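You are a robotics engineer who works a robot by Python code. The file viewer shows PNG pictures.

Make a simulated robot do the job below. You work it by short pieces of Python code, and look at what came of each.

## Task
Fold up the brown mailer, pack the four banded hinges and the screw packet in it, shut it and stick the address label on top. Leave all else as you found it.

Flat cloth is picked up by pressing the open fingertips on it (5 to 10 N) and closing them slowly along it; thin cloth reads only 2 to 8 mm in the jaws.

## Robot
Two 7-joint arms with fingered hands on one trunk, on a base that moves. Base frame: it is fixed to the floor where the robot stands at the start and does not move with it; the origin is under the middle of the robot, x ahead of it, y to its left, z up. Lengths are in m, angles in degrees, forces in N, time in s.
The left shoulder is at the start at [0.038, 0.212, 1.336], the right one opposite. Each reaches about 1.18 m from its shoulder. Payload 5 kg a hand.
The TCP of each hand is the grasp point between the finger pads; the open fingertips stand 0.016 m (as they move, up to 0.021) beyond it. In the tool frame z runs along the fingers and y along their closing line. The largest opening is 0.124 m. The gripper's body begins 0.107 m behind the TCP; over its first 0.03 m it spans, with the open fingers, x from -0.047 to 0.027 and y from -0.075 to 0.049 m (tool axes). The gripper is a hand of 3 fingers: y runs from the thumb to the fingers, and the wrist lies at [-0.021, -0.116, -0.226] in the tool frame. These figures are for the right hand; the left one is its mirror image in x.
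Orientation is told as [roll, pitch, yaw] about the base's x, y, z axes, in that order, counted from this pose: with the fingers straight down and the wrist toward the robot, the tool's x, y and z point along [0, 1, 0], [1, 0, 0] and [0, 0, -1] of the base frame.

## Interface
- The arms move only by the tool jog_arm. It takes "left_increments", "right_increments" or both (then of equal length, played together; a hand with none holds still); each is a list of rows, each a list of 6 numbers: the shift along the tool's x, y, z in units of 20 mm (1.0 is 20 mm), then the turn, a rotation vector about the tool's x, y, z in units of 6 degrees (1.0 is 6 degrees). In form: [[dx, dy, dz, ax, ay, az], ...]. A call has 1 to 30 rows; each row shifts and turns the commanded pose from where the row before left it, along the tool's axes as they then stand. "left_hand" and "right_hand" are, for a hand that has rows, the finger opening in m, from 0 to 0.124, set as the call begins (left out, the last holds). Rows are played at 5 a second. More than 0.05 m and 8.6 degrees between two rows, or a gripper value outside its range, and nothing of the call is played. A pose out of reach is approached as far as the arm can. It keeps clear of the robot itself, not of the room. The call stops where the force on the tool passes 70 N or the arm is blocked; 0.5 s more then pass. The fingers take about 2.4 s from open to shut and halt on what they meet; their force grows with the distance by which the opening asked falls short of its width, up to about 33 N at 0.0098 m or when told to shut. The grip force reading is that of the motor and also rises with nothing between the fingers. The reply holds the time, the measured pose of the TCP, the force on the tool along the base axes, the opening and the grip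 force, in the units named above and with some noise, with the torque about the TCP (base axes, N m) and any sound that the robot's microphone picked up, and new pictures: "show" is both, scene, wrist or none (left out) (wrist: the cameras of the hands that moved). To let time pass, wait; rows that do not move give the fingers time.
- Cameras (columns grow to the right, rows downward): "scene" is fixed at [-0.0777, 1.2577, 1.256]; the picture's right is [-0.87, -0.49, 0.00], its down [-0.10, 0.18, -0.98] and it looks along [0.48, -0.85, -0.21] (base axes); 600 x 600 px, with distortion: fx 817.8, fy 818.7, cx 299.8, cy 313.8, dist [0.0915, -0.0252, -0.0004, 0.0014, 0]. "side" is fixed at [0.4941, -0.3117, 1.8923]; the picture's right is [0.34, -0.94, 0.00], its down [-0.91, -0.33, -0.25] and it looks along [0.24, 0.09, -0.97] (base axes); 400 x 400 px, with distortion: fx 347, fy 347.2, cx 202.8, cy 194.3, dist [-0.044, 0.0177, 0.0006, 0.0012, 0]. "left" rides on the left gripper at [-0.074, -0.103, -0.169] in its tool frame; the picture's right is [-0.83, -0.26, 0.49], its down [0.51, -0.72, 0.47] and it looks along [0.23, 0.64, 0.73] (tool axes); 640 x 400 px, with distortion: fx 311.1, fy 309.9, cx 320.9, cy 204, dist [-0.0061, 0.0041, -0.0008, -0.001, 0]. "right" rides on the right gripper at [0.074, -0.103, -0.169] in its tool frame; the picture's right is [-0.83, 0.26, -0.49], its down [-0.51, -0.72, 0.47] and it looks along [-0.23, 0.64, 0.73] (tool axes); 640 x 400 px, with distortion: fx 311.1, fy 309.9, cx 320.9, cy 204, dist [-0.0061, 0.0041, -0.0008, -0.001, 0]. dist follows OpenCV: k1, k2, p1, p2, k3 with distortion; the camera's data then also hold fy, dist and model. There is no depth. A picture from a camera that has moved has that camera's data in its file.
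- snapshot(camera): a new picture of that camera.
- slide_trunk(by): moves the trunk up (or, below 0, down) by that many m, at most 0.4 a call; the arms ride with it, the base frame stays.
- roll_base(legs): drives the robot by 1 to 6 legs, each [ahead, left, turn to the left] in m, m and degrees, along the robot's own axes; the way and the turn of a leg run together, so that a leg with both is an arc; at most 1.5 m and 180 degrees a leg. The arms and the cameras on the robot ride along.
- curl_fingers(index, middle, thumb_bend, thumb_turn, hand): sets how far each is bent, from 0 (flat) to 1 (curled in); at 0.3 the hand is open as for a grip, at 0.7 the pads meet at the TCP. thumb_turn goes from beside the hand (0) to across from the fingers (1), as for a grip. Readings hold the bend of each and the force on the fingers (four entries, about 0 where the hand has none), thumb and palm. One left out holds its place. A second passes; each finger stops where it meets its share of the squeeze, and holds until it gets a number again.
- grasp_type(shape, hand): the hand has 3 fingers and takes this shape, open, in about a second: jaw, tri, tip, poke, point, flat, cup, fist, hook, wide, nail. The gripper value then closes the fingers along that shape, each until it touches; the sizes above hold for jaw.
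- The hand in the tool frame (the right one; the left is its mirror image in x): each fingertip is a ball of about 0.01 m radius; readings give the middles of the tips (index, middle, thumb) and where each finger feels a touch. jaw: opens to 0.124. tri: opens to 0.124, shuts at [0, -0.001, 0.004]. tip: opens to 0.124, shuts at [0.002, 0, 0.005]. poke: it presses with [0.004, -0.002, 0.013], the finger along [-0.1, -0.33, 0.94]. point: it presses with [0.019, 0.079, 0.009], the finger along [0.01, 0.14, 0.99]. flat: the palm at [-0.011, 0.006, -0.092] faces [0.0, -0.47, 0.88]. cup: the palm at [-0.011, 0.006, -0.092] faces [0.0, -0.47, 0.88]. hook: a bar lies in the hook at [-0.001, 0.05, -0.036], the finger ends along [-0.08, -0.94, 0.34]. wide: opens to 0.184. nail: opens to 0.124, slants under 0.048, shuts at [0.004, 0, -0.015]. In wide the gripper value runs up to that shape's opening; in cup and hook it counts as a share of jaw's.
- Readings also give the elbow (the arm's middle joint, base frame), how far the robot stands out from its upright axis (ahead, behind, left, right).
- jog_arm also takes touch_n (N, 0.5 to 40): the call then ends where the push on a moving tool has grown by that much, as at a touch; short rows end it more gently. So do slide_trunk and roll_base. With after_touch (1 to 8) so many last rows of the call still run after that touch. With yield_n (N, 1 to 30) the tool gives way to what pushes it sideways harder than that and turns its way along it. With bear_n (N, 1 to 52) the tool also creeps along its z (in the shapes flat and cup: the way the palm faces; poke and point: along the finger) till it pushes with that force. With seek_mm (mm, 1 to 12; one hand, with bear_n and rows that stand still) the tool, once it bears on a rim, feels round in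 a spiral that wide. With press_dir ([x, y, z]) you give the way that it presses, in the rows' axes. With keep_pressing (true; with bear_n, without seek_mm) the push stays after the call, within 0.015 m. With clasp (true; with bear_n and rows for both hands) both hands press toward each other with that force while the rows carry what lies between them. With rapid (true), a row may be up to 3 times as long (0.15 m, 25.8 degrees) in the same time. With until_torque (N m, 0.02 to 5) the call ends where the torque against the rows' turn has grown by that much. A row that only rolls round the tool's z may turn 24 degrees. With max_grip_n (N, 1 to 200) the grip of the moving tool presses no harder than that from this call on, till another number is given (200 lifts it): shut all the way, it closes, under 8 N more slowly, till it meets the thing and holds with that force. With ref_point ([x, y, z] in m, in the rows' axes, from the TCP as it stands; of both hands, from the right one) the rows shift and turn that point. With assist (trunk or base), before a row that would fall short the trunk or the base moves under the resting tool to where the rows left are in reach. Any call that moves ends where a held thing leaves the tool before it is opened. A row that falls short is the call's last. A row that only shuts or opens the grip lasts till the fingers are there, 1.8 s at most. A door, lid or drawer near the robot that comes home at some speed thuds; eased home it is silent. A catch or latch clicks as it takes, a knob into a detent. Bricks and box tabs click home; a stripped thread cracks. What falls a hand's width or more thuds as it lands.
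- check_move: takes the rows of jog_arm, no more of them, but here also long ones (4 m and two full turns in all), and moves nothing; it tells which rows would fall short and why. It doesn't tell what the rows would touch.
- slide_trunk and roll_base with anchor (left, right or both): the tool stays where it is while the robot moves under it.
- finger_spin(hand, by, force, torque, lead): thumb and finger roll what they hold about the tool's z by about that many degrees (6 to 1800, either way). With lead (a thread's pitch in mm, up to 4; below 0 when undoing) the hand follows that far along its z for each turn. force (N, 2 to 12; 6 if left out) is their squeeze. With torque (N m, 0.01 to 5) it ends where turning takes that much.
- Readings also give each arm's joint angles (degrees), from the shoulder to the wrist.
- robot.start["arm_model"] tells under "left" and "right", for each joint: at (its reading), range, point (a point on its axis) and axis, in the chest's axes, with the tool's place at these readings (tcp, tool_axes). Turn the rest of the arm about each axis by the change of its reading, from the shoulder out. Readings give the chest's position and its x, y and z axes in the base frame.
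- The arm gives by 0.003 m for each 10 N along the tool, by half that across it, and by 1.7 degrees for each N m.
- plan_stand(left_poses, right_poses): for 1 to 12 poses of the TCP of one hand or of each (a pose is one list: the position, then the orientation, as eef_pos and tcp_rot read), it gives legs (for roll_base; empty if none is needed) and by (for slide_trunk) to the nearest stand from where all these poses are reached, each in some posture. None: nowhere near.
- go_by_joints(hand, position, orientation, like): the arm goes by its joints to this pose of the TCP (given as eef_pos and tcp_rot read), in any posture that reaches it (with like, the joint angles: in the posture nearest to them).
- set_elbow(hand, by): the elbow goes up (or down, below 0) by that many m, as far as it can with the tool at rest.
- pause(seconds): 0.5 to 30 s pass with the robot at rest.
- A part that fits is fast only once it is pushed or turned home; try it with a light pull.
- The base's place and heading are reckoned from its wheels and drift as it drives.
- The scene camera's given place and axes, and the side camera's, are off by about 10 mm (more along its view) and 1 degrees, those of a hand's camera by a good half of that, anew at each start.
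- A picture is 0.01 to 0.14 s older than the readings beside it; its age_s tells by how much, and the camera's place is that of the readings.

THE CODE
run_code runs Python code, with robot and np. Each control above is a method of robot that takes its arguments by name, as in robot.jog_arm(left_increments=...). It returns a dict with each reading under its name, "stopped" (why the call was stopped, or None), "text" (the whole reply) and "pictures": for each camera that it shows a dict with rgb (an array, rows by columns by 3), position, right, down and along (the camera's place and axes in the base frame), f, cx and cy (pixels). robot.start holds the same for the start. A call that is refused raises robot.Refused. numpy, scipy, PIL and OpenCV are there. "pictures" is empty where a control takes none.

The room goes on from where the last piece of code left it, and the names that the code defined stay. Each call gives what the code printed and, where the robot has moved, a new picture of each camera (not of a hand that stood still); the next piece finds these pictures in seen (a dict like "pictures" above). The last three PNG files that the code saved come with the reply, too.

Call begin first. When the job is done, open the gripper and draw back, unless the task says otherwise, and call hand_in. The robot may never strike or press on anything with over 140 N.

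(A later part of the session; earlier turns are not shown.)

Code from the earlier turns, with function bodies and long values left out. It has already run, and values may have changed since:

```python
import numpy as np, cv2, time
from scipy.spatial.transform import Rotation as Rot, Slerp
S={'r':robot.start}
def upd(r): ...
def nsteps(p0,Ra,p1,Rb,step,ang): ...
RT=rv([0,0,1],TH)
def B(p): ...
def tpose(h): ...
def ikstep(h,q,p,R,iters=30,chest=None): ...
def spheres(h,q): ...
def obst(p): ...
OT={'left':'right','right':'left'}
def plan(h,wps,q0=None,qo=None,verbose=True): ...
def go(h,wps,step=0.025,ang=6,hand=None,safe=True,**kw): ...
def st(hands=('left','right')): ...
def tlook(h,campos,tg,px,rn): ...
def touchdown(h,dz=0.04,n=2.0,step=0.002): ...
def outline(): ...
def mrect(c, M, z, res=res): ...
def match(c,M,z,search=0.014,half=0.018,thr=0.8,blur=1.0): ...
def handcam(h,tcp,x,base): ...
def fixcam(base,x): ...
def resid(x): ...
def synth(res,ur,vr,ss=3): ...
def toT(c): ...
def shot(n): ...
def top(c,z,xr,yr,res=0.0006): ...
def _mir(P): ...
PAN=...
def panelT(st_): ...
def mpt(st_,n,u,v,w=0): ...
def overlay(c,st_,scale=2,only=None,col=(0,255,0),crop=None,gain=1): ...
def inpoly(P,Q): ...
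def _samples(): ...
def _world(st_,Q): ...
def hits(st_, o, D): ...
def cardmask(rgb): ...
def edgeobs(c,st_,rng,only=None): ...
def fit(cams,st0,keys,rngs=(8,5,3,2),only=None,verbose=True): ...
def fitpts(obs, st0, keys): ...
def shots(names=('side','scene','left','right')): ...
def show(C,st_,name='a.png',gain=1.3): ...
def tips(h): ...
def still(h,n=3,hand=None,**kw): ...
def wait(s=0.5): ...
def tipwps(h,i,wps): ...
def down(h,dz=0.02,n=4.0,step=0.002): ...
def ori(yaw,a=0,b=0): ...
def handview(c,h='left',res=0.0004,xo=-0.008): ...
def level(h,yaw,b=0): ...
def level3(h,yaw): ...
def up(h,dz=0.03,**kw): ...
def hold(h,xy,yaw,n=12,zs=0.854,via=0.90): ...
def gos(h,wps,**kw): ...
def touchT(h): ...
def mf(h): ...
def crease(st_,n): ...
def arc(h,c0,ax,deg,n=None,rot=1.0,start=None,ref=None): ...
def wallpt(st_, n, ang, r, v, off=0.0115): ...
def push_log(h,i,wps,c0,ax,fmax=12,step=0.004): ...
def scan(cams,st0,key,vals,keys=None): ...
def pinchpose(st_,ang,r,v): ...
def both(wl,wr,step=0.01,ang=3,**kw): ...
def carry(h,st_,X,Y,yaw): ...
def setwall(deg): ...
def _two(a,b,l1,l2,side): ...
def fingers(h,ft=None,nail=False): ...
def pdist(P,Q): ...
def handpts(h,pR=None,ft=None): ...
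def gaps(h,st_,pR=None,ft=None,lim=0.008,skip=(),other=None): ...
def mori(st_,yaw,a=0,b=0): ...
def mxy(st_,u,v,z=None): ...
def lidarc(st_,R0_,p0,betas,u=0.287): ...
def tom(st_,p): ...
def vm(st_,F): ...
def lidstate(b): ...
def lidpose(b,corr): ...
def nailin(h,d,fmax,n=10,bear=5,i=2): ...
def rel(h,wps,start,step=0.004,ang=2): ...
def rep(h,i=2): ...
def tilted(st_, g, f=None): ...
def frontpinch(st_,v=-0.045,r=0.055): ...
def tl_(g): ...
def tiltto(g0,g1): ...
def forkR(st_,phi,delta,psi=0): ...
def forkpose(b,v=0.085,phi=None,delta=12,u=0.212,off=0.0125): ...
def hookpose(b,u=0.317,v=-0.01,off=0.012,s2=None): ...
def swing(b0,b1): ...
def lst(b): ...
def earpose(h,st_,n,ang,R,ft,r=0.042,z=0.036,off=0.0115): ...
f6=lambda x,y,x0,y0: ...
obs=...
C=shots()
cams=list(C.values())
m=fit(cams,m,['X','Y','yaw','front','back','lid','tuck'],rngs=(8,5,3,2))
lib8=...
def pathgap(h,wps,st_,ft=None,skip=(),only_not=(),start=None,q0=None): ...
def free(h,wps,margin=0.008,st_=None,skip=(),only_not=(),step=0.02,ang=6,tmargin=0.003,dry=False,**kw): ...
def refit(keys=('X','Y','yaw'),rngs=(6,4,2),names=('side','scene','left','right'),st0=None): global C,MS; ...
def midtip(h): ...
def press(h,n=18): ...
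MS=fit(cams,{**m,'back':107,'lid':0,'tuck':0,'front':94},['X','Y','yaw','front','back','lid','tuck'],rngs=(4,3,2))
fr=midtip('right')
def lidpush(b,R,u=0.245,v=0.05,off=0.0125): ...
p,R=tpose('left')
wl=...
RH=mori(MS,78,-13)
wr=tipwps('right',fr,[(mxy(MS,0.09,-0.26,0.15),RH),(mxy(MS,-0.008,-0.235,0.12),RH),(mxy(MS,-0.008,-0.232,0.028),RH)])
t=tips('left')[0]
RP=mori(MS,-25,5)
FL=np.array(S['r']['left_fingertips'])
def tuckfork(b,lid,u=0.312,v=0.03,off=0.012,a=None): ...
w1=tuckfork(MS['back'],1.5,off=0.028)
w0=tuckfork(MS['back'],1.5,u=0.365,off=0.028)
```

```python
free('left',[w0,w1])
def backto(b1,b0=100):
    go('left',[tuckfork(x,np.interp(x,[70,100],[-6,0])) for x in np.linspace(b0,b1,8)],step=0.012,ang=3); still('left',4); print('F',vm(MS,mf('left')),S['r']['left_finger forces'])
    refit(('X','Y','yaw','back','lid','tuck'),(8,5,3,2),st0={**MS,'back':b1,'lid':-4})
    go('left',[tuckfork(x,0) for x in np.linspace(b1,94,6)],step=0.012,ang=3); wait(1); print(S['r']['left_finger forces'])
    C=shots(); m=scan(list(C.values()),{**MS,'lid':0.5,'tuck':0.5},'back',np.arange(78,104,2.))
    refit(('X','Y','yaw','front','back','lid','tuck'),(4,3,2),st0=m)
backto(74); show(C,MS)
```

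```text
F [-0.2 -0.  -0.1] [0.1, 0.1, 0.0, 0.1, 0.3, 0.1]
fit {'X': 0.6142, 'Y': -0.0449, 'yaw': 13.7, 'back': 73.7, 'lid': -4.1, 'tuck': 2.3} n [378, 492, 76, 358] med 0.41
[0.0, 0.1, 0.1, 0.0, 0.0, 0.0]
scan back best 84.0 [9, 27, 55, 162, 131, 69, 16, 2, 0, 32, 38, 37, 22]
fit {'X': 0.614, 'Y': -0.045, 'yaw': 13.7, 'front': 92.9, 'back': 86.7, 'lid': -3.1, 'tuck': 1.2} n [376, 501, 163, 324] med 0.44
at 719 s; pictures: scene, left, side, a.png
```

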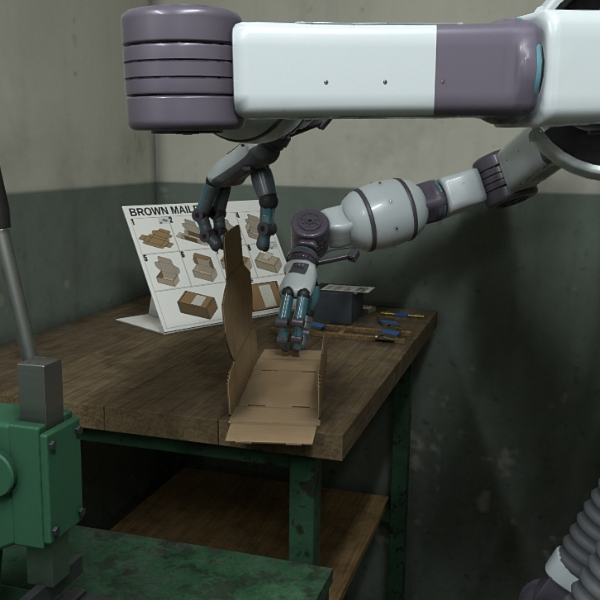

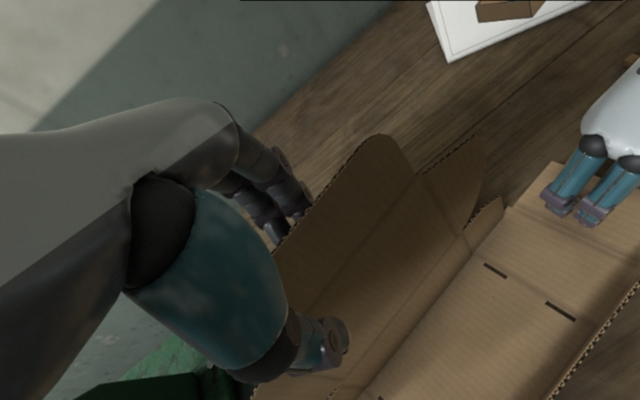

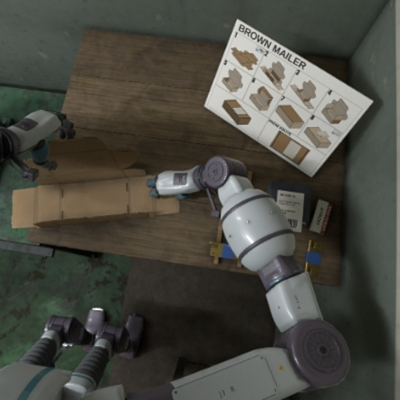

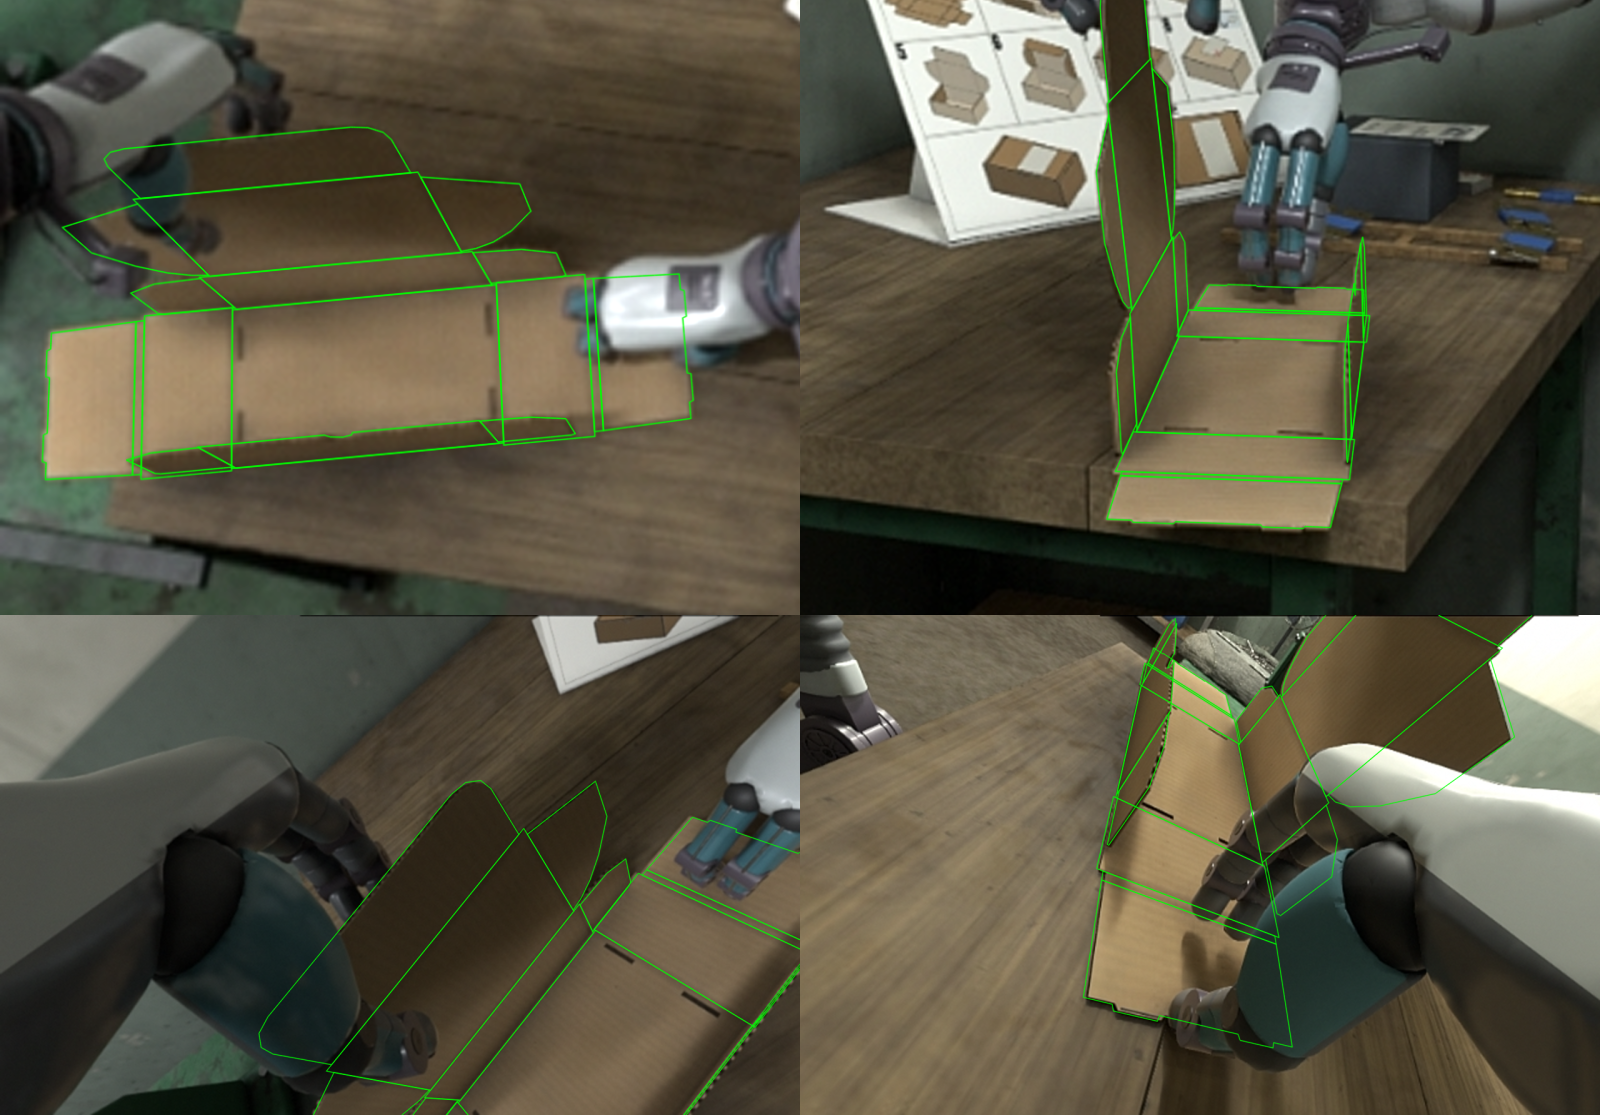

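```python
def tuckpull(b,lid,u=0.318,v=0.02,off=-0.012):
    R=mori(MS,-25,np.interp(b+lid,[85,128],[0,22])); return (mpt({**MS,'back':b,'lid':lid,'tuck':lid/4},'tuck',u,v,off)-R@FL[0],R)
W=[tuckpull(b,np.interp(b,[86,120],[-2,7])) for b in np.linspace(86,121,8)]
plan('left',W); print(gaps('left',{**MS,'back':121,'lid':7,'tuck':2},W[-1],lim=0.015),gaps('right',{**MS,'back':121,'lid':7},lim=0.02))
go('left',W,step=0.012,ang=3); still('left',4); print(S['r']['left_finger forces'])
refit(('X','Y','yaw','back','lid','tuck'),(8,5,3,2),st0={**MS,'back':121,'lid':6})
go('left',[tuckpull(b,0) for b in np.linspace(120,82,8)],step=0.012,ang=3); wait(1); print(S['r']['left_finger forces'])
C=shots(); m=scan(list(C.values()),{**MS,'lid':0.5,'tuck':0.5},'back',np.arange(78,104,2.))
refit(('X','Y','yaw','front','back','lid','tuck'),(4,3,2),st0=m); show(C,MS)
```

```text
plan left: err 0.0000 room 0.108 ('elbow', 'lever') other 0.260 ('cam', 'upper') jmarg 8(j4) q=[103, 31, -87, 136, 74, -94, 93] elbow=[0.57 0.43 1.31]
{'tuck': ('idxtip', 0)} {'bearR': ('mid1', 19), 'sideR': ('idxtip', 16), 'stripR': ('idxtip', 12), 'innerR': ('thbtip', -2), 'table': ('thbtip', 0)}
[0.2, 0.0, 0.0, 0.0, 0.1, 0.0]
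fit {'X': 0.6155, 'Y': -0.044, 'yaw': 14.3, 'back': 124.0, 'lid': 3.7, 'tuck': -1.4} n [334, 565, 291, 312] med 0.52
[0.0, 0.1, 0.0, 0.1, 0.0, 0.0]
scan back best 92.0 [4, 0, 4, 36, 48, 63, 68, 155, 137, 60, 24, 34, 56]
fit {'X': 0.6137, 'Y': -0.0443, 'yaw': 13.8, 'front': 93.8, 'back': 92.8, 'lid': -1.1, 'tuck': 1.9} n [413, 480, 179, 327] med 0.41
at 729 s; pictures: scene, left, side, a.png
```

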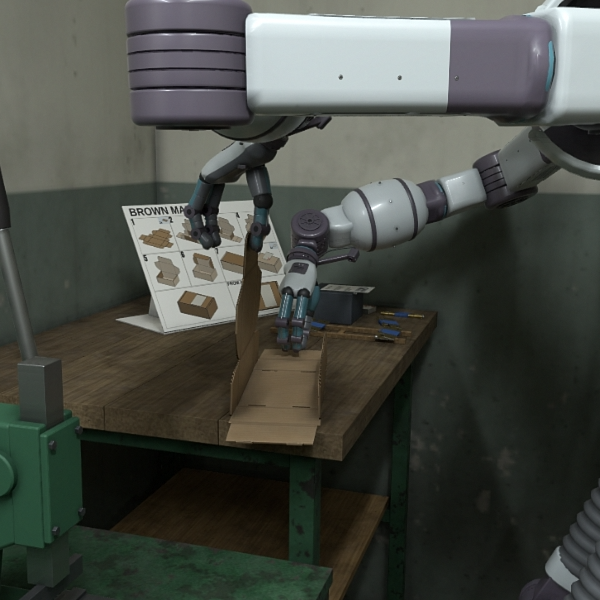

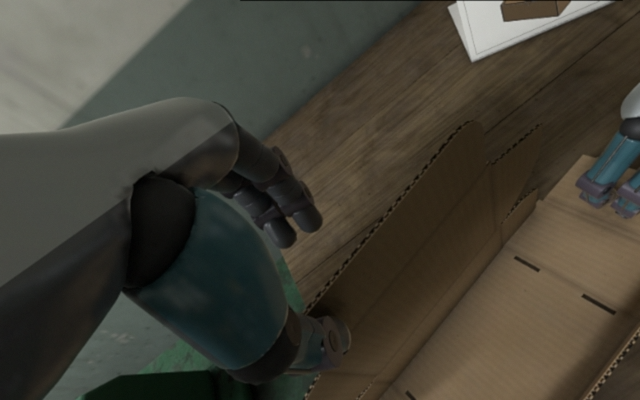

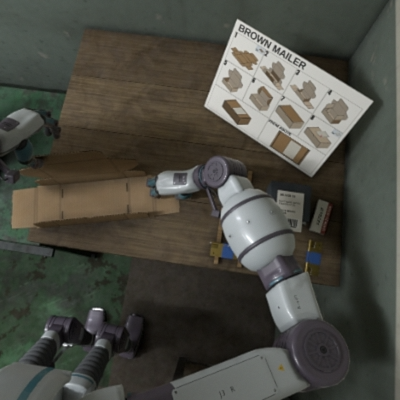

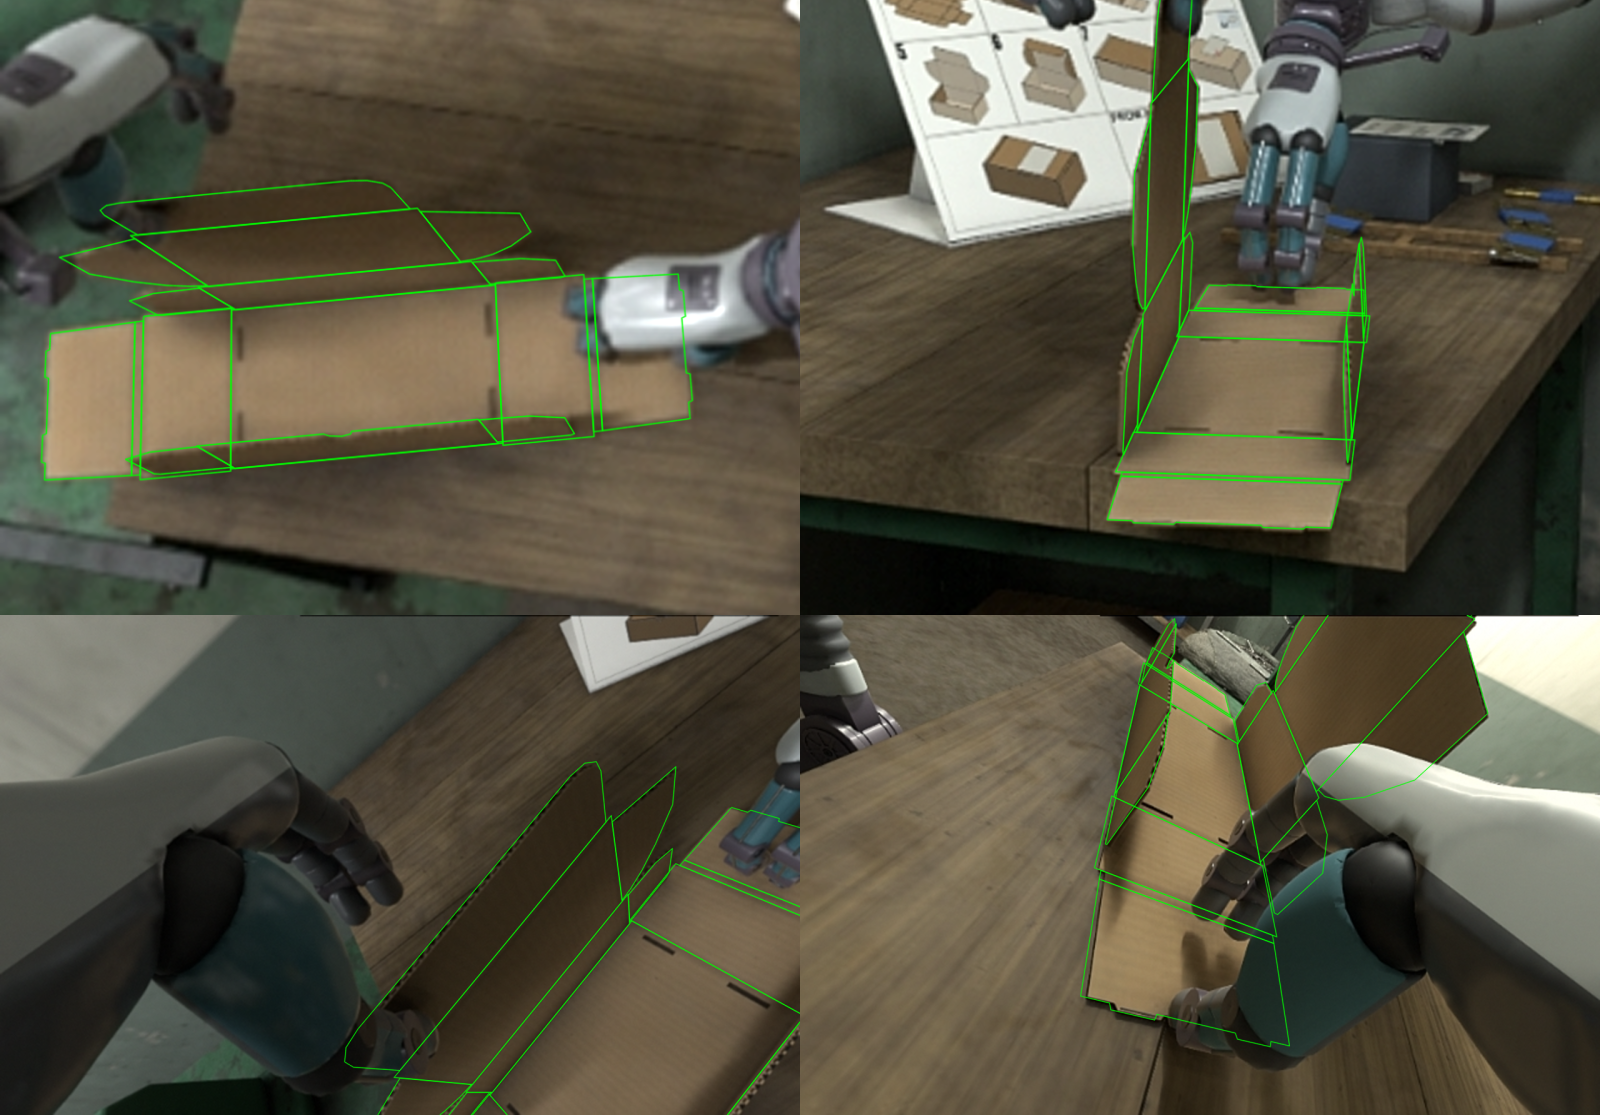

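```python
go('left',[tuckfork(x,np.interp(x,[70,100],[-6,0])) for x in np.linspace(92,78,5)],step=0.012,ang=3); wait(0.5)
refit(('X','Y','yaw','back','lid','tuck'),(5,3,2),st0={**MS,'back':77,'lid':-3})
go('left',[tuckfork(x,0) for x in np.linspace(78,95,5)],step=0.012,ang=3); wait(1.5)
C=shots(); m=scan(list(C.values()),{**MS,'lid':0,'tuck':0.5},'back',np.arange(78,104,2.))
refit(('X','Y','yaw','front','back','tuck'),(4,3,2),st0=m); print(gaps('left',MS,lim=0.04))
refit(('X','Y','yaw','front','back','lid','tuck','bearL','fearL'),(4,3,2))
```

```text
fit {'X': 0.6141, 'Y': -0.0443, 'yaw': 13.7, 'back': 77.5, 'lid': -2.6, 'tuck': 0.7} n [401, 490, 92, 340] med 0.40
scan back best 84.0 [12, 37, 57, 160, 160, 74, 20, 2, 0, 24, 36, 36, 25]
fit {'X': 0.6139, 'Y': -0.0441, 'yaw': 13.7, 'front': 93.5, 'back': 85.0, 'tuck': 0.5} n [390, 485, 168, 330] med 0.42
{'lid': ('idxtip', 30), 'tuck': ('idxtip', 5)}
fit {'X': 0.614, 'Y': -0.044, 'yaw': 13.8, 'front': 93.4, 'back': 87.0, 'lid': -3.3, 'tuck': 2.4, 'bearL': -3.1, 'fearL': -2.2} n [396, 485, 176, 320] med 0.40
at 736 s; pictures: scene, left, side
```

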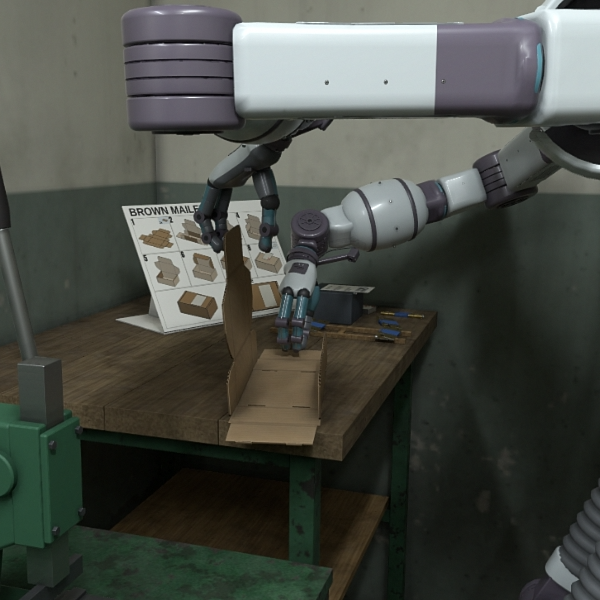

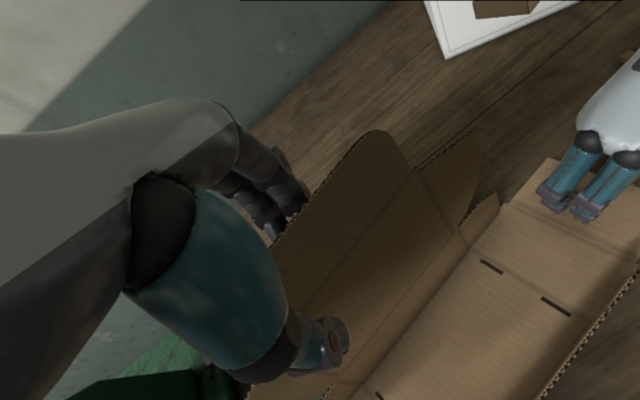

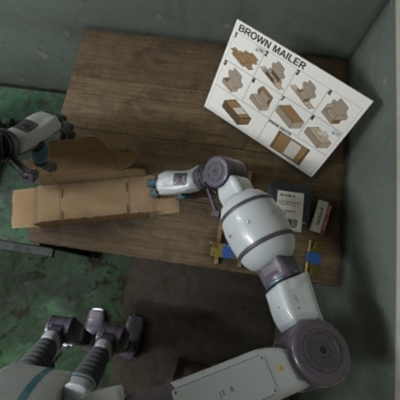

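```python
MS.update(bearL=0,fearL=0)
go('left',[tuckpull(b,np.interp(b,[86,120],[-2,7])) for b in np.linspace(86,117.5,8)],step=0.012,ang=3); wait(0.8)
go('left',[tuckpull(b,0) for b in np.linspace(117,83.5,8)],step=0.012,ang=3); wait(1.5)
C=shots(); m=scan(list(C.values()),{**MS,'lid':-1,'tuck':0.5},'back',np.arange(78,104,2.))
refit(('X','Y','yaw','front','back','lid','tuck'),(4,3,2),st0=m); print(gaps('left',MS,lim=0.04))
p,R=tpose('left'); free('left',[(p+[0,0,0.05],R)],margin=0.002); wait(1)
refit(('X','Y','yaw','front','back','lid','tuck'),(4,3,2))
```

```text
scan back best 94.0 [5, 9, 0, 4, 23, 49, 67, 80, 175, 140, 60, 57, 88]
fit {'X': 0.6138, 'Y': -0.0439, 'yaw': 13.9, 'front': 93.4, 'back': 94.2, 'lid': -0.5, 'tuck': 1.0} n [401, 491, 192, 325] med 0.42
{'tuck': ('thbtip', 2)}
gaps card (0.001, 'thbtip', 'tuck', 0) hand (0.2627, 'idxtip', 'mid0', 0) room (0.25, 'idxtip', 'table', 0)
Traceback (most recent call last):
  File "code81", line 7, in <module>
    p,R=tpose('left'); free('left',[(p+[0,0,0.05],R)],margin=0.002); wait(1)
                       ~~~~^^^^^^^^^^^^^^^^^^^^^^^^^^^^^^^^^^^^^^^^
RuntimeError: path too close
at 746 s; pictures: scene, left, side
```

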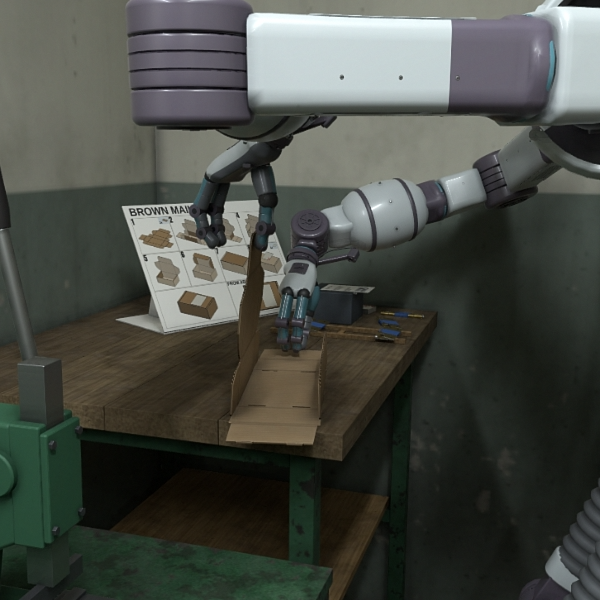

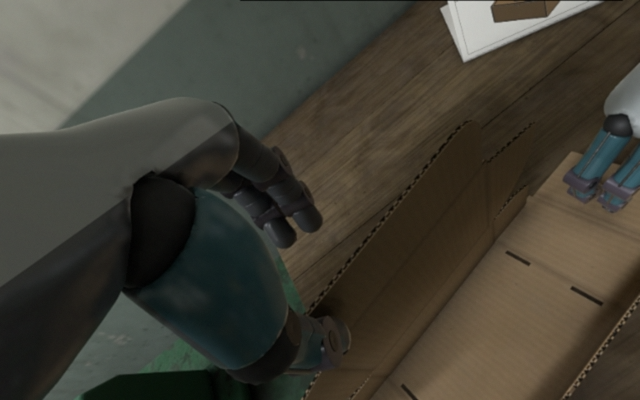

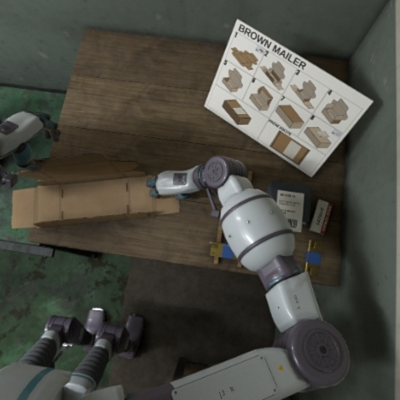

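```python
go('left',[tuckfork(x,-1) for x in np.linspace(93,88,4)],step=0.004,ang=2); wait(0.8)
refit(('X','Y','yaw','back','lid','tuck'),(4,3,2),st0={**MS,'back':88})
go('left',[tuckfork(95,0)],step=0.008); wait(1)
refit(('X','Y','yaw','back','lid','tuck'),(4,3,2)); print(gaps('left',MS,lim=0.04))
```

```text
fit {'X': 0.6138, 'Y': -0.0442, 'yaw': 13.8, 'back': 88.9, 'lid': -1.5, 'tuck': 1.8} n [397, 500, 133, 322] med 0.43
fit {'X': 0.6139, 'Y': -0.0441, 'yaw': 13.8, 'back': 88.6, 'lid': -0.9, 'tuck': -0.3} n [388, 518, 191, 321] med 0.40
{'lid': ('idxtip', 35), 'tuck': ('idxtip', 16)}
at 752 s; pictures: scene, left, side
```

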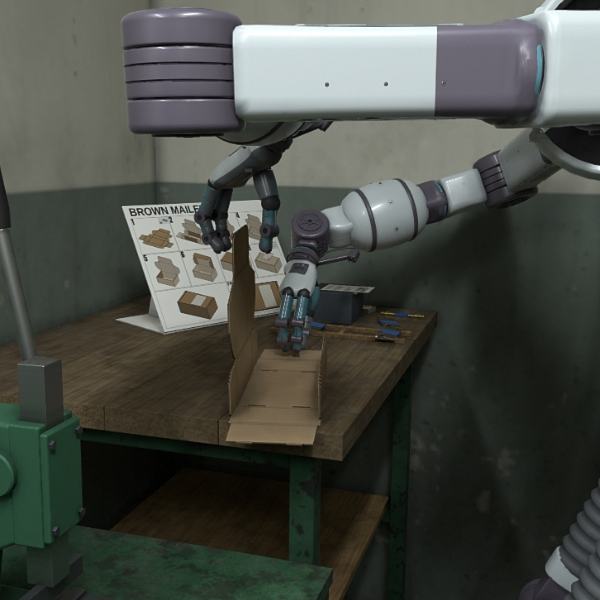

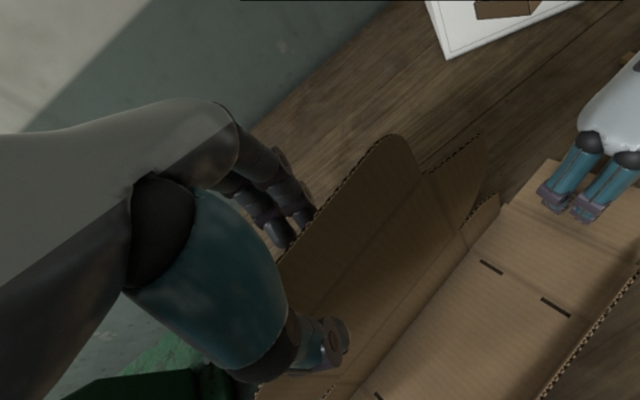

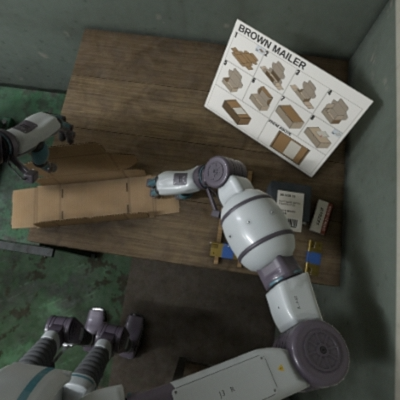

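```python
p,R=tpose('left'); RE=mori(MS,-72,-6)
free('left',[(p+[0,0,0.05],R),(mxy(MS,0.04,0.26,0.31),mori(MS,-55,0)),(mxy(MS,-0.02,0.29,0.17),RE)])
upd(robot.grasp_type(shape='point',hand='left')); wait(1.5); FL=np.array(S['r']['left_fingertips']); print(FL)
p,R=tpose('right'); RH=level3('right',80+MS['yaw']); fr=midtip('right')
free('right',[(p+[0,0,0.02],R)],margin=-0.004,tmargin=-0.003,step=0.01)
free('right',tipwps('right',fr,[(mxy(MS,-0.005,-0.20,0.06),RH),(mxy(MS,-0.005,-0.045,0.06),RH),(mxy(MS,-0.005,-0.045,0.023),RH)]),margin=0.006)
refit(('X','Y','yaw','front','back')); press('right',18)
for n in ('fearL','bearL'):
    W=[]
    for a in (-15,0,30,60,90,122):
        w=earpose('left',MS,n,a,RE,FL[0],off=0.013); W.append(w); print(n,a,gaps('left',{**MS,n:max(a,0),'fearL':90 if n=='bearL' else max(a,0)},w,lim=0.01,other=handpts('right')))
    plan('left',W)
```

```text
[[-0.019   0.0779 -0.0005]
 [ 0.0149 -0.0092 -0.0687]
 [-0.0227  0.0365 -0.033 ]]
fit {'X': 0.6131, 'Y': -0.0429, 'yaw': 13.8, 'front': 92.7, 'back': 88.5} n [261, 501, 367, 188] med 0.42
touched tips z [0.8649 0.8654 0.867 ] F [ 0.136  -0.0806  0.31  ] [0.0, 0.0, 0.0, 0.1, 0.4, 0.0]
t=772.7 stop=None
  R p=[ 0.6191 -0.0894  0.8685] rpy=[ 0.5 -0.2 93.7] F=[-0.6 -0.8 15.6] w=0.0399 g=5.1 ff=[0.3, 0.1, 0.1, 0.0, 15.8, 0.0] el=[ 0.4  -0.56  1.15] q=[68, 53, -74, 114, 88, -56, -43]
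  extra: {'right_still pressing with': 18, 'right_touch': [None, None, [0.0042, -0.0341, 0.0159]]}
fearL -15 {}
fearL 0 {'fearL': ('idx2', 1)}
fearL 30 {'fearL': ('idx2', -1)}
fearL 60 {'fearL': ('idx2', -2)}
fearL 90 {'fearL': ('idx2', -2)}
fearL 122 {'fearL': ('idx2', -2)}
plan left: err 0.0001 room 0.102 ('palm', 'table') other 0.138 ('palm', 'palm') jmarg 1(j4) q=[76, 66, -96, 134, 40, -35, 25] elbow=[0.33 0.64 1.22]
bearL -15 {'bearL': ('thbtip', 8)}
bearL 0 {'bearL': ('idx1', 0)}
bearL 30 {'bearL': ('idx2', 0)}
bearL 60 {'bearL': ('idx2', -1)}
bearL 90 {'bearL': ('idx2', -2)}
bearL 122 {'bearL': ('idx2', -2), 'dustL': ('palm', 10)}
plan left: err 0.0000 room 0.083 ('wrist', 'press') other 0.137 ('palm', 'palm') jmarg 6(j4) q=[76, 65, -92, 129, 50, -34, 16] elbow=[0.34 0.64 1.22]
at 773 s; pictures: scene, right, left, side
```

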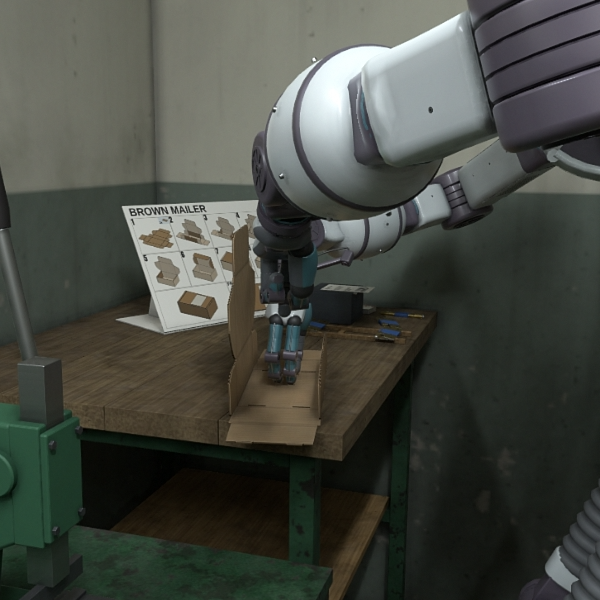

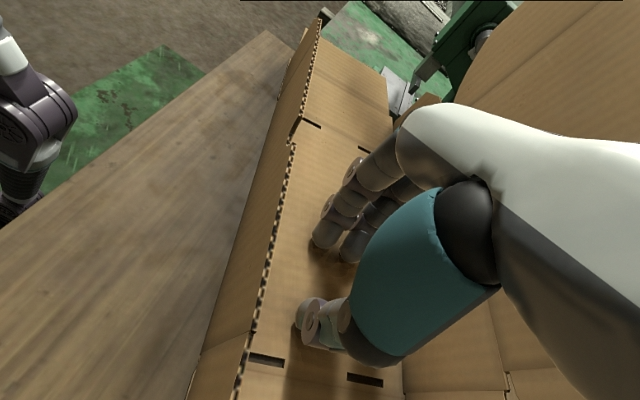

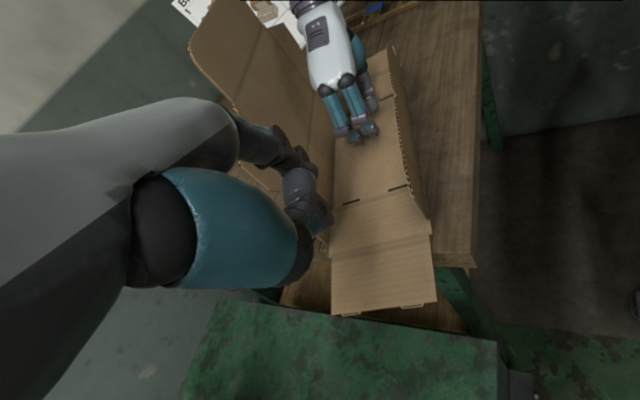

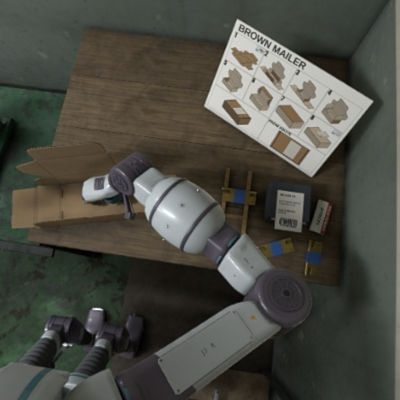

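```python
RE=mori(MS,-80,-4)
def eararc(h,n,a0,a1,R,ft,off=0.013,**k): return [earpose(h,MS,n,a,R,ft,off=off,**k) for a in np.linspace(a0,a1,int(abs(a1-a0)/8)+2)]
w=tipwps('left',0,[(mxy(MS,0.03,0.22,0.10),RE),(mxy(MS,0.10,0.21,0.06),RE)])+[earpose('left',MS,'bearL',-20,RE,FL[0],off=0.016)]
free('left',w,dry=True); free('left',w,margin=0.006)
go('left',eararc('left','bearL',-20,60,RE,FL[0]),step=0.006); still('left',4); print(vm(MS,mf('left')),S['r']['left_finger forces'])
go('left',eararc('left','bearL',60,122,RE,FL[0]),step=0.006); still('left',4); print(vm(MS,mf('left')),S['r']['left_finger forces'])
C=shots(); m=scan(list(C.values()),MS,'bearL',np.arange(100,140,4.)); m=fit(list(C.values()),m,['back','bearL'],rngs=(4,3,2))
go('left',eararc('left','bearL',122,70,RE,FL[0]),step=0.006)
t=tips('left')[0]; go('left',tipwps('left',0,[(mxy(MS,0.0,0.20,0.06),RE),(mxy(MS,-0.02,0.22,0.12),RE)]))
C=shots(); m=scan(list(C.values()),MS,'bearL',np.arange(70,115,3.)); refit(('X','Y','yaw','front','back','bearL'),(4,3,2),st0=m); show(C,MS)
```

```text
gaps card (0.0132, 'thbtip', 'bearL', 2) hand (0.1268, 'idx2', 'mid1', 2) room (0.0262, 'idxtip', 'table', 2)
plan left: err 0.0000 room 0.032 ('wrist', 'press') other 0.198 ('palm', 'palm') jmarg 7(j4) q=[84, 66, -94, 116, 85, -33, -22] elbow=[0.35 0.64 1.25]
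STOP stopped in row 3 (right hand): the held thing left the tool; the commanded pose is now the measured one
Traceback (most recent call last):
  File "code84", line 5, in <module>
    free('left',w,dry=True); free('left',w,margin=0.006)
                             ~~~~^^^^^^^^^^^^^^^^^^^^^^^
RuntimeError: stopped in row 3 (right hand): the held thing left the tool; the commanded pose is now the measured one
at 774 s; pictures: scene, left, side
```

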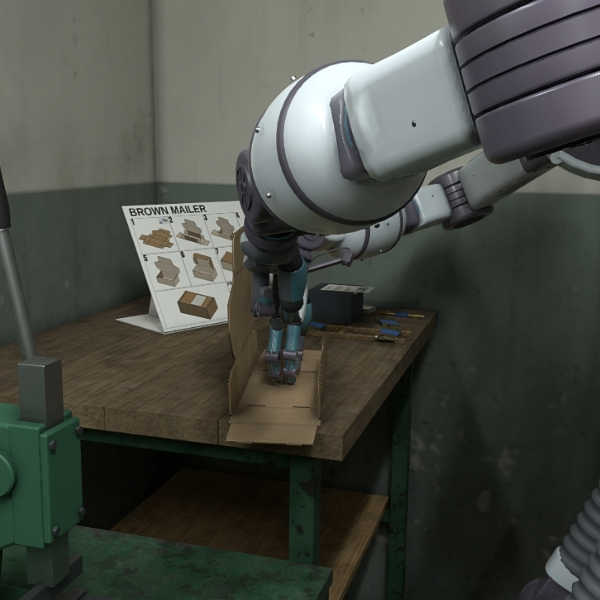

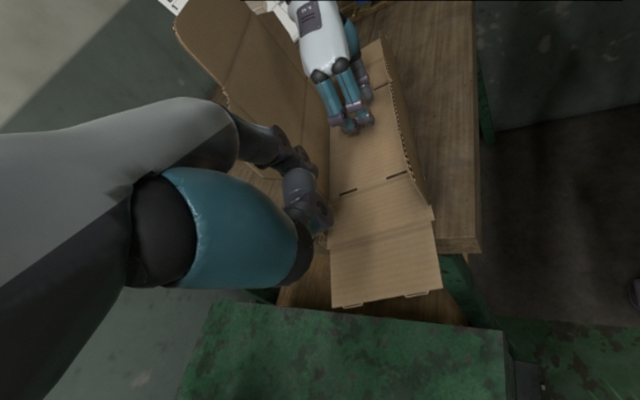

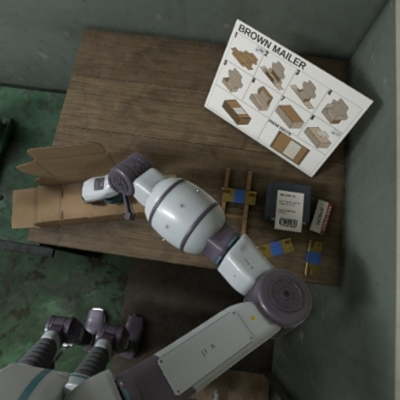

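```python
still('right',6,bear_n=18,keep_pressing=True); st(('right',))
RE=mori(MS,-70,-4)
w=tipwps('left',0,[(mxy(MS,0.03,0.22,0.10),RE),(mxy(MS,0.10,0.21,0.06),RE)])+[earpose('left',MS,'bearL',-20,RE,FL[0],off=0.018)]
free('left',w,dry=True); free('left',w,margin=0.006)
def foldear(h,n,R,ft,amax=122,a0=-20):
    r=go(h,eararc(h,n,a0,60,R,ft),step=0.006); assert not r['stopped']; still(h,4); print(vm(MS,mf(h)),S['r'][h+'_finger forces'])
    r=go(h,eararc(h,n,60,amax,R,ft),step=0.006); assert not r['stopped']; still(h,4); print(vm(MS,mf(h)),S['r'][h+'_finger forces'])
    C=shots(); m=scan(list(C.values()),MS,n,np.arange(100,140,4.)); m=fit(list(C.values()),m,['back','front',n],rngs=(4,3,2))
    r=go(h,eararc(h,n,amax,70,R,ft),step=0.006); assert not r['stopped']
foldear('left','bearL',RE,FL[0])
go('left',tipwps('left',0,[(mxy(MS,0.0,0.20,0.06),RE),(mxy(MS,-0.02,0.22,0.12),RE)]))
C=shots(); m=scan(list(C.values()),MS,'bearL',np.arange(70,115,3.)); refit(('X','Y','yaw','front','back','bearL'),(4,3,2),st0=m); show(C,MS)
```

```text
t=775.4 stop=None
  R p=[ 0.6208 -0.0894  0.8696] rpy=[ 0.4 -0.2 93.6] F=[ 0.  -1.  17.9] w=0.0411 g=0.1 ff=[1.8, 0.1, 0.0, 0.1, 16.1, 0.0] el=[ 0.4  -0.57  1.15] q=[68, 53, -75, 114, 88, -56, -43]
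  extra: {'right_still pressing with': 18, 'right_touch': [[0.014, 0.0318, 0.0159], None, [0.0056, -0.0347, 0.0165]]}
gaps card (0.0077, 'thbtip', 'bearL', 2) hand (0.1278, 'idx2', 'mid1', 2) room (0.0262, 'idxtip', 'table', 2)
plan left: err 0.0000 room 0.059 ('wrist', 'press') other 0.196 ('palm', 'palm') jmarg 8(j4) q=[81, 67, -93, 121, 66, -32, 2] elbow=[0.34 0.64 1.24]
[5.1 6.4 0.9] [6.7, 0.1, 0.0, 0.0, 0.0, 0.0]
[6.3 4.3 0.6] [6.1, 0.0, 0.1, 0.0, 0.9, 0.0]
scan bearL best 100.0 [6, 5, 5, 4, 3, 1, 1, 5, 0, 1]
fit {'back': 92.2, 'front': 90.6, 'bearL': 109.0} n [149, 121, 42, 49] med 0.70
scan bearL best 70.0 [5, 4, 5, 4, 4, 1, 2, 1, 0, 3, 4, 5, 5, 4, 4]
fit {'X': 0.6103, 'Y': -0.0421, 'yaw': 15.7, 'front': 94.5, 'back': 88.0, 'bearL': 70.6} n [147, 186, 142, 43] med 0.54
at 792 s; pictures: scene, left, side, a.png
```

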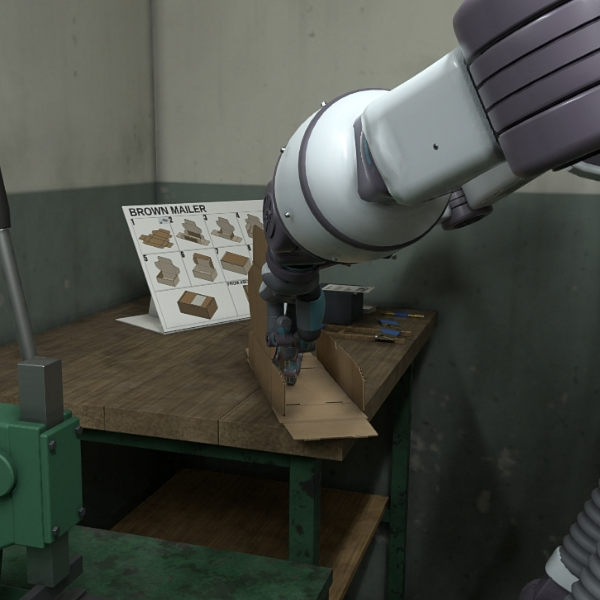

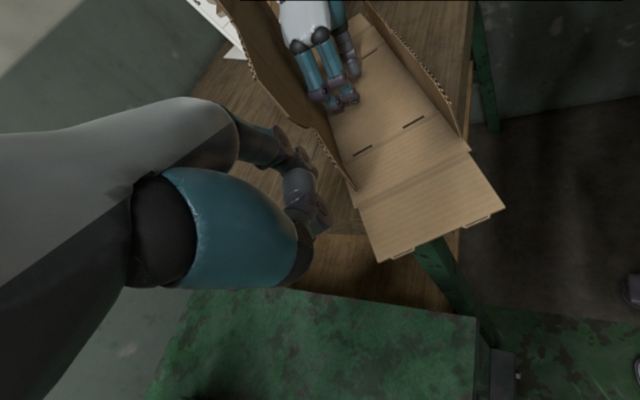

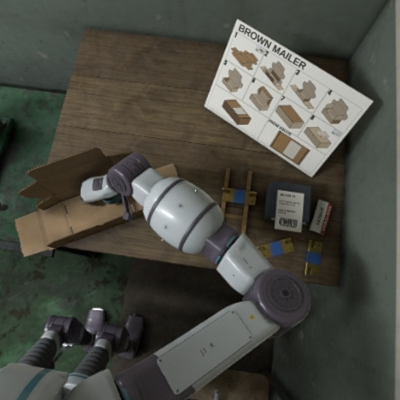

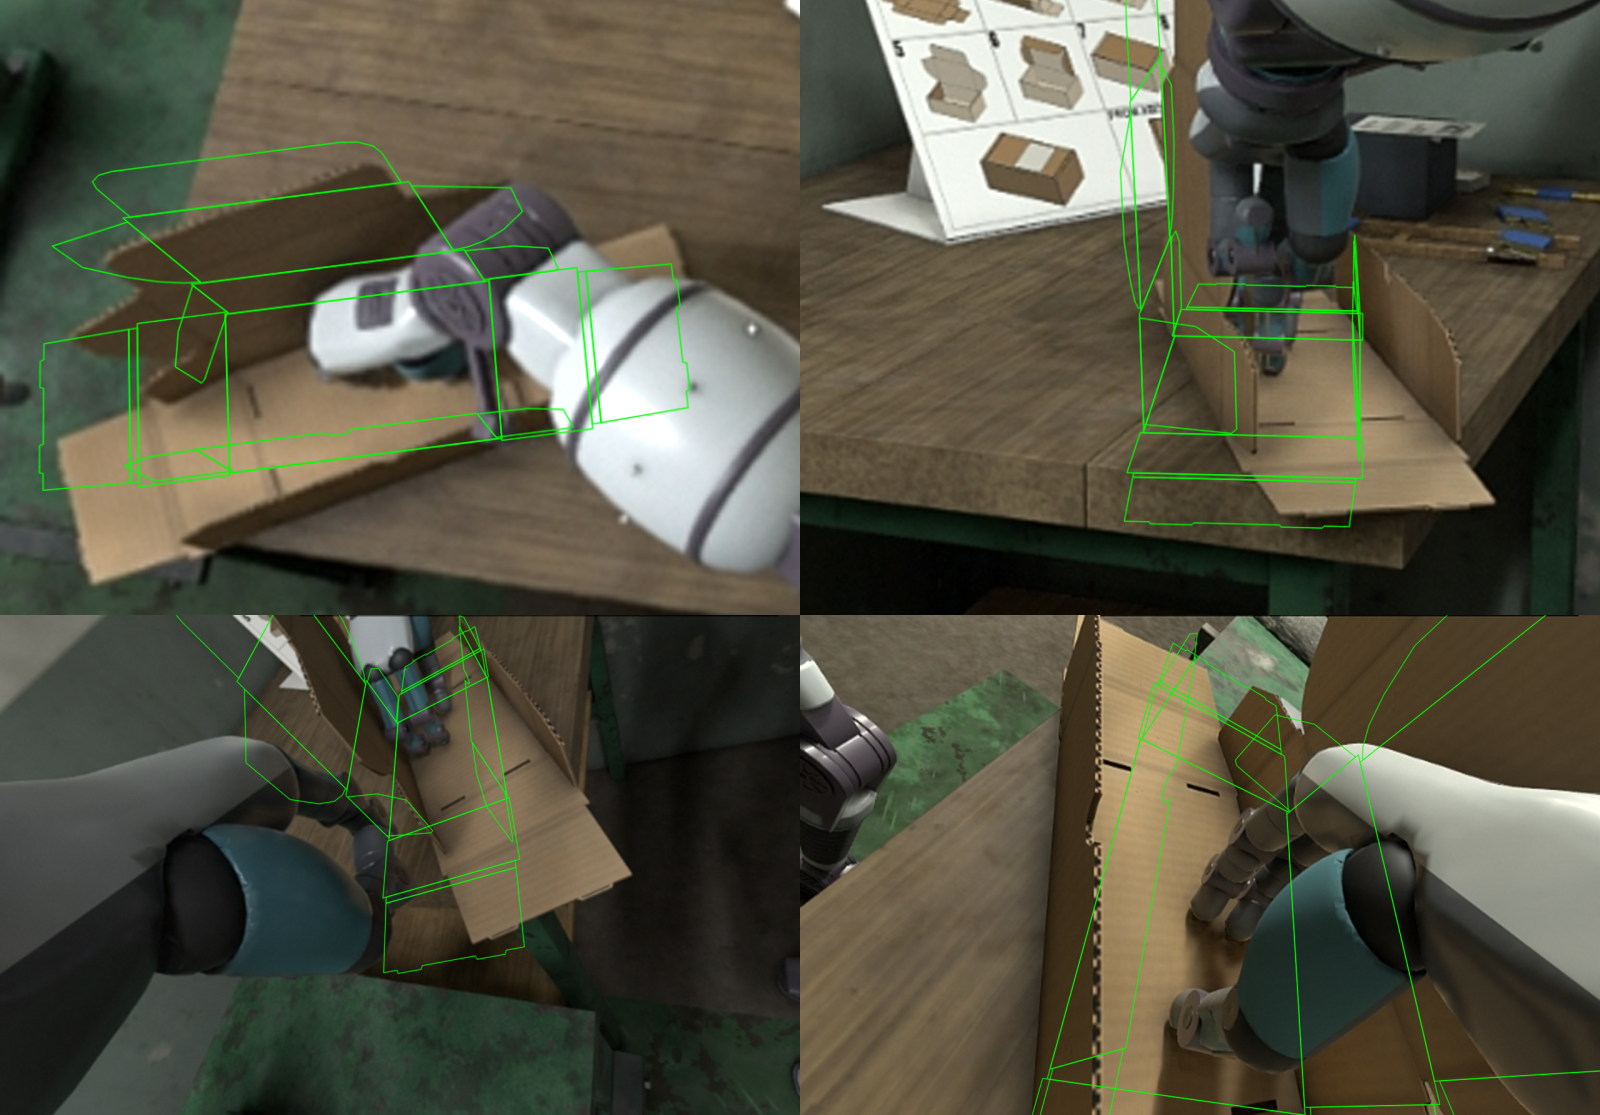

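```python
C=shots(); sd,sc=C['side'],C['scene']
obs=[(sc,'innerL',(-.0605,.258),(377.5,435)),(sc,'innerL',(.0605,.258),(294,439)),(sd,'innerL',(-.0605,.258),(24.3,257)),(sd,'innerL',(.0605,.258),(15.5,219.5)),(C['left'],'innerL',(-.0605,.258),(505,208)),(C['left'],'innerL',(.0605,.258),(377,263)),(sd,'innerR',(.0605,-.258),(174,164))]
m=fitpts(obs,{**MS,'yaw':28,'bearL':15,'front':93,'back':90},['X','Y','yaw'])
m=scan(list(C.values()),m,'bearL',np.arange(-5,50,4.)); MS=fit(list(C.values()),m,['X','Y','yaw','front','back','lid','tuck','bearL'],rngs=(6,4,3,2)); show(C,MS); print(gaps('right',MS,lim=0.03),gaps('left',MS,lim=0.04))
```

```text
fitpts {'X': 0.5912, 'Y': -0.0665, 'yaw': 28.2} [-0.4  1.  -1.   1.4 -1.3 -0.3 -1.1 -0.3 -0.2 -0.4  1.  -1.5 -1.3  0.4]
scan bearL best 7.0 [50, 52, 46, 63, 58, 45, 40, 30, 24, 17, 10, 6, 3, 0]
fit {'X': 0.5928, 'Y': -0.0655, 'yaw': 28.9, 'front': 92.3, 'back': 89.5, 'lid': -1.2, 'tuck': 5.4, 'bearL': 9.3} n [289, 423, 343, 178] med 0.50
{'floor': ('midtip', 0), 'back': ('mid1', 3), 'lid': ('mid0', 4), 'table': ('midtip', 2)} {}
at 792 s; pictures: a.png
```

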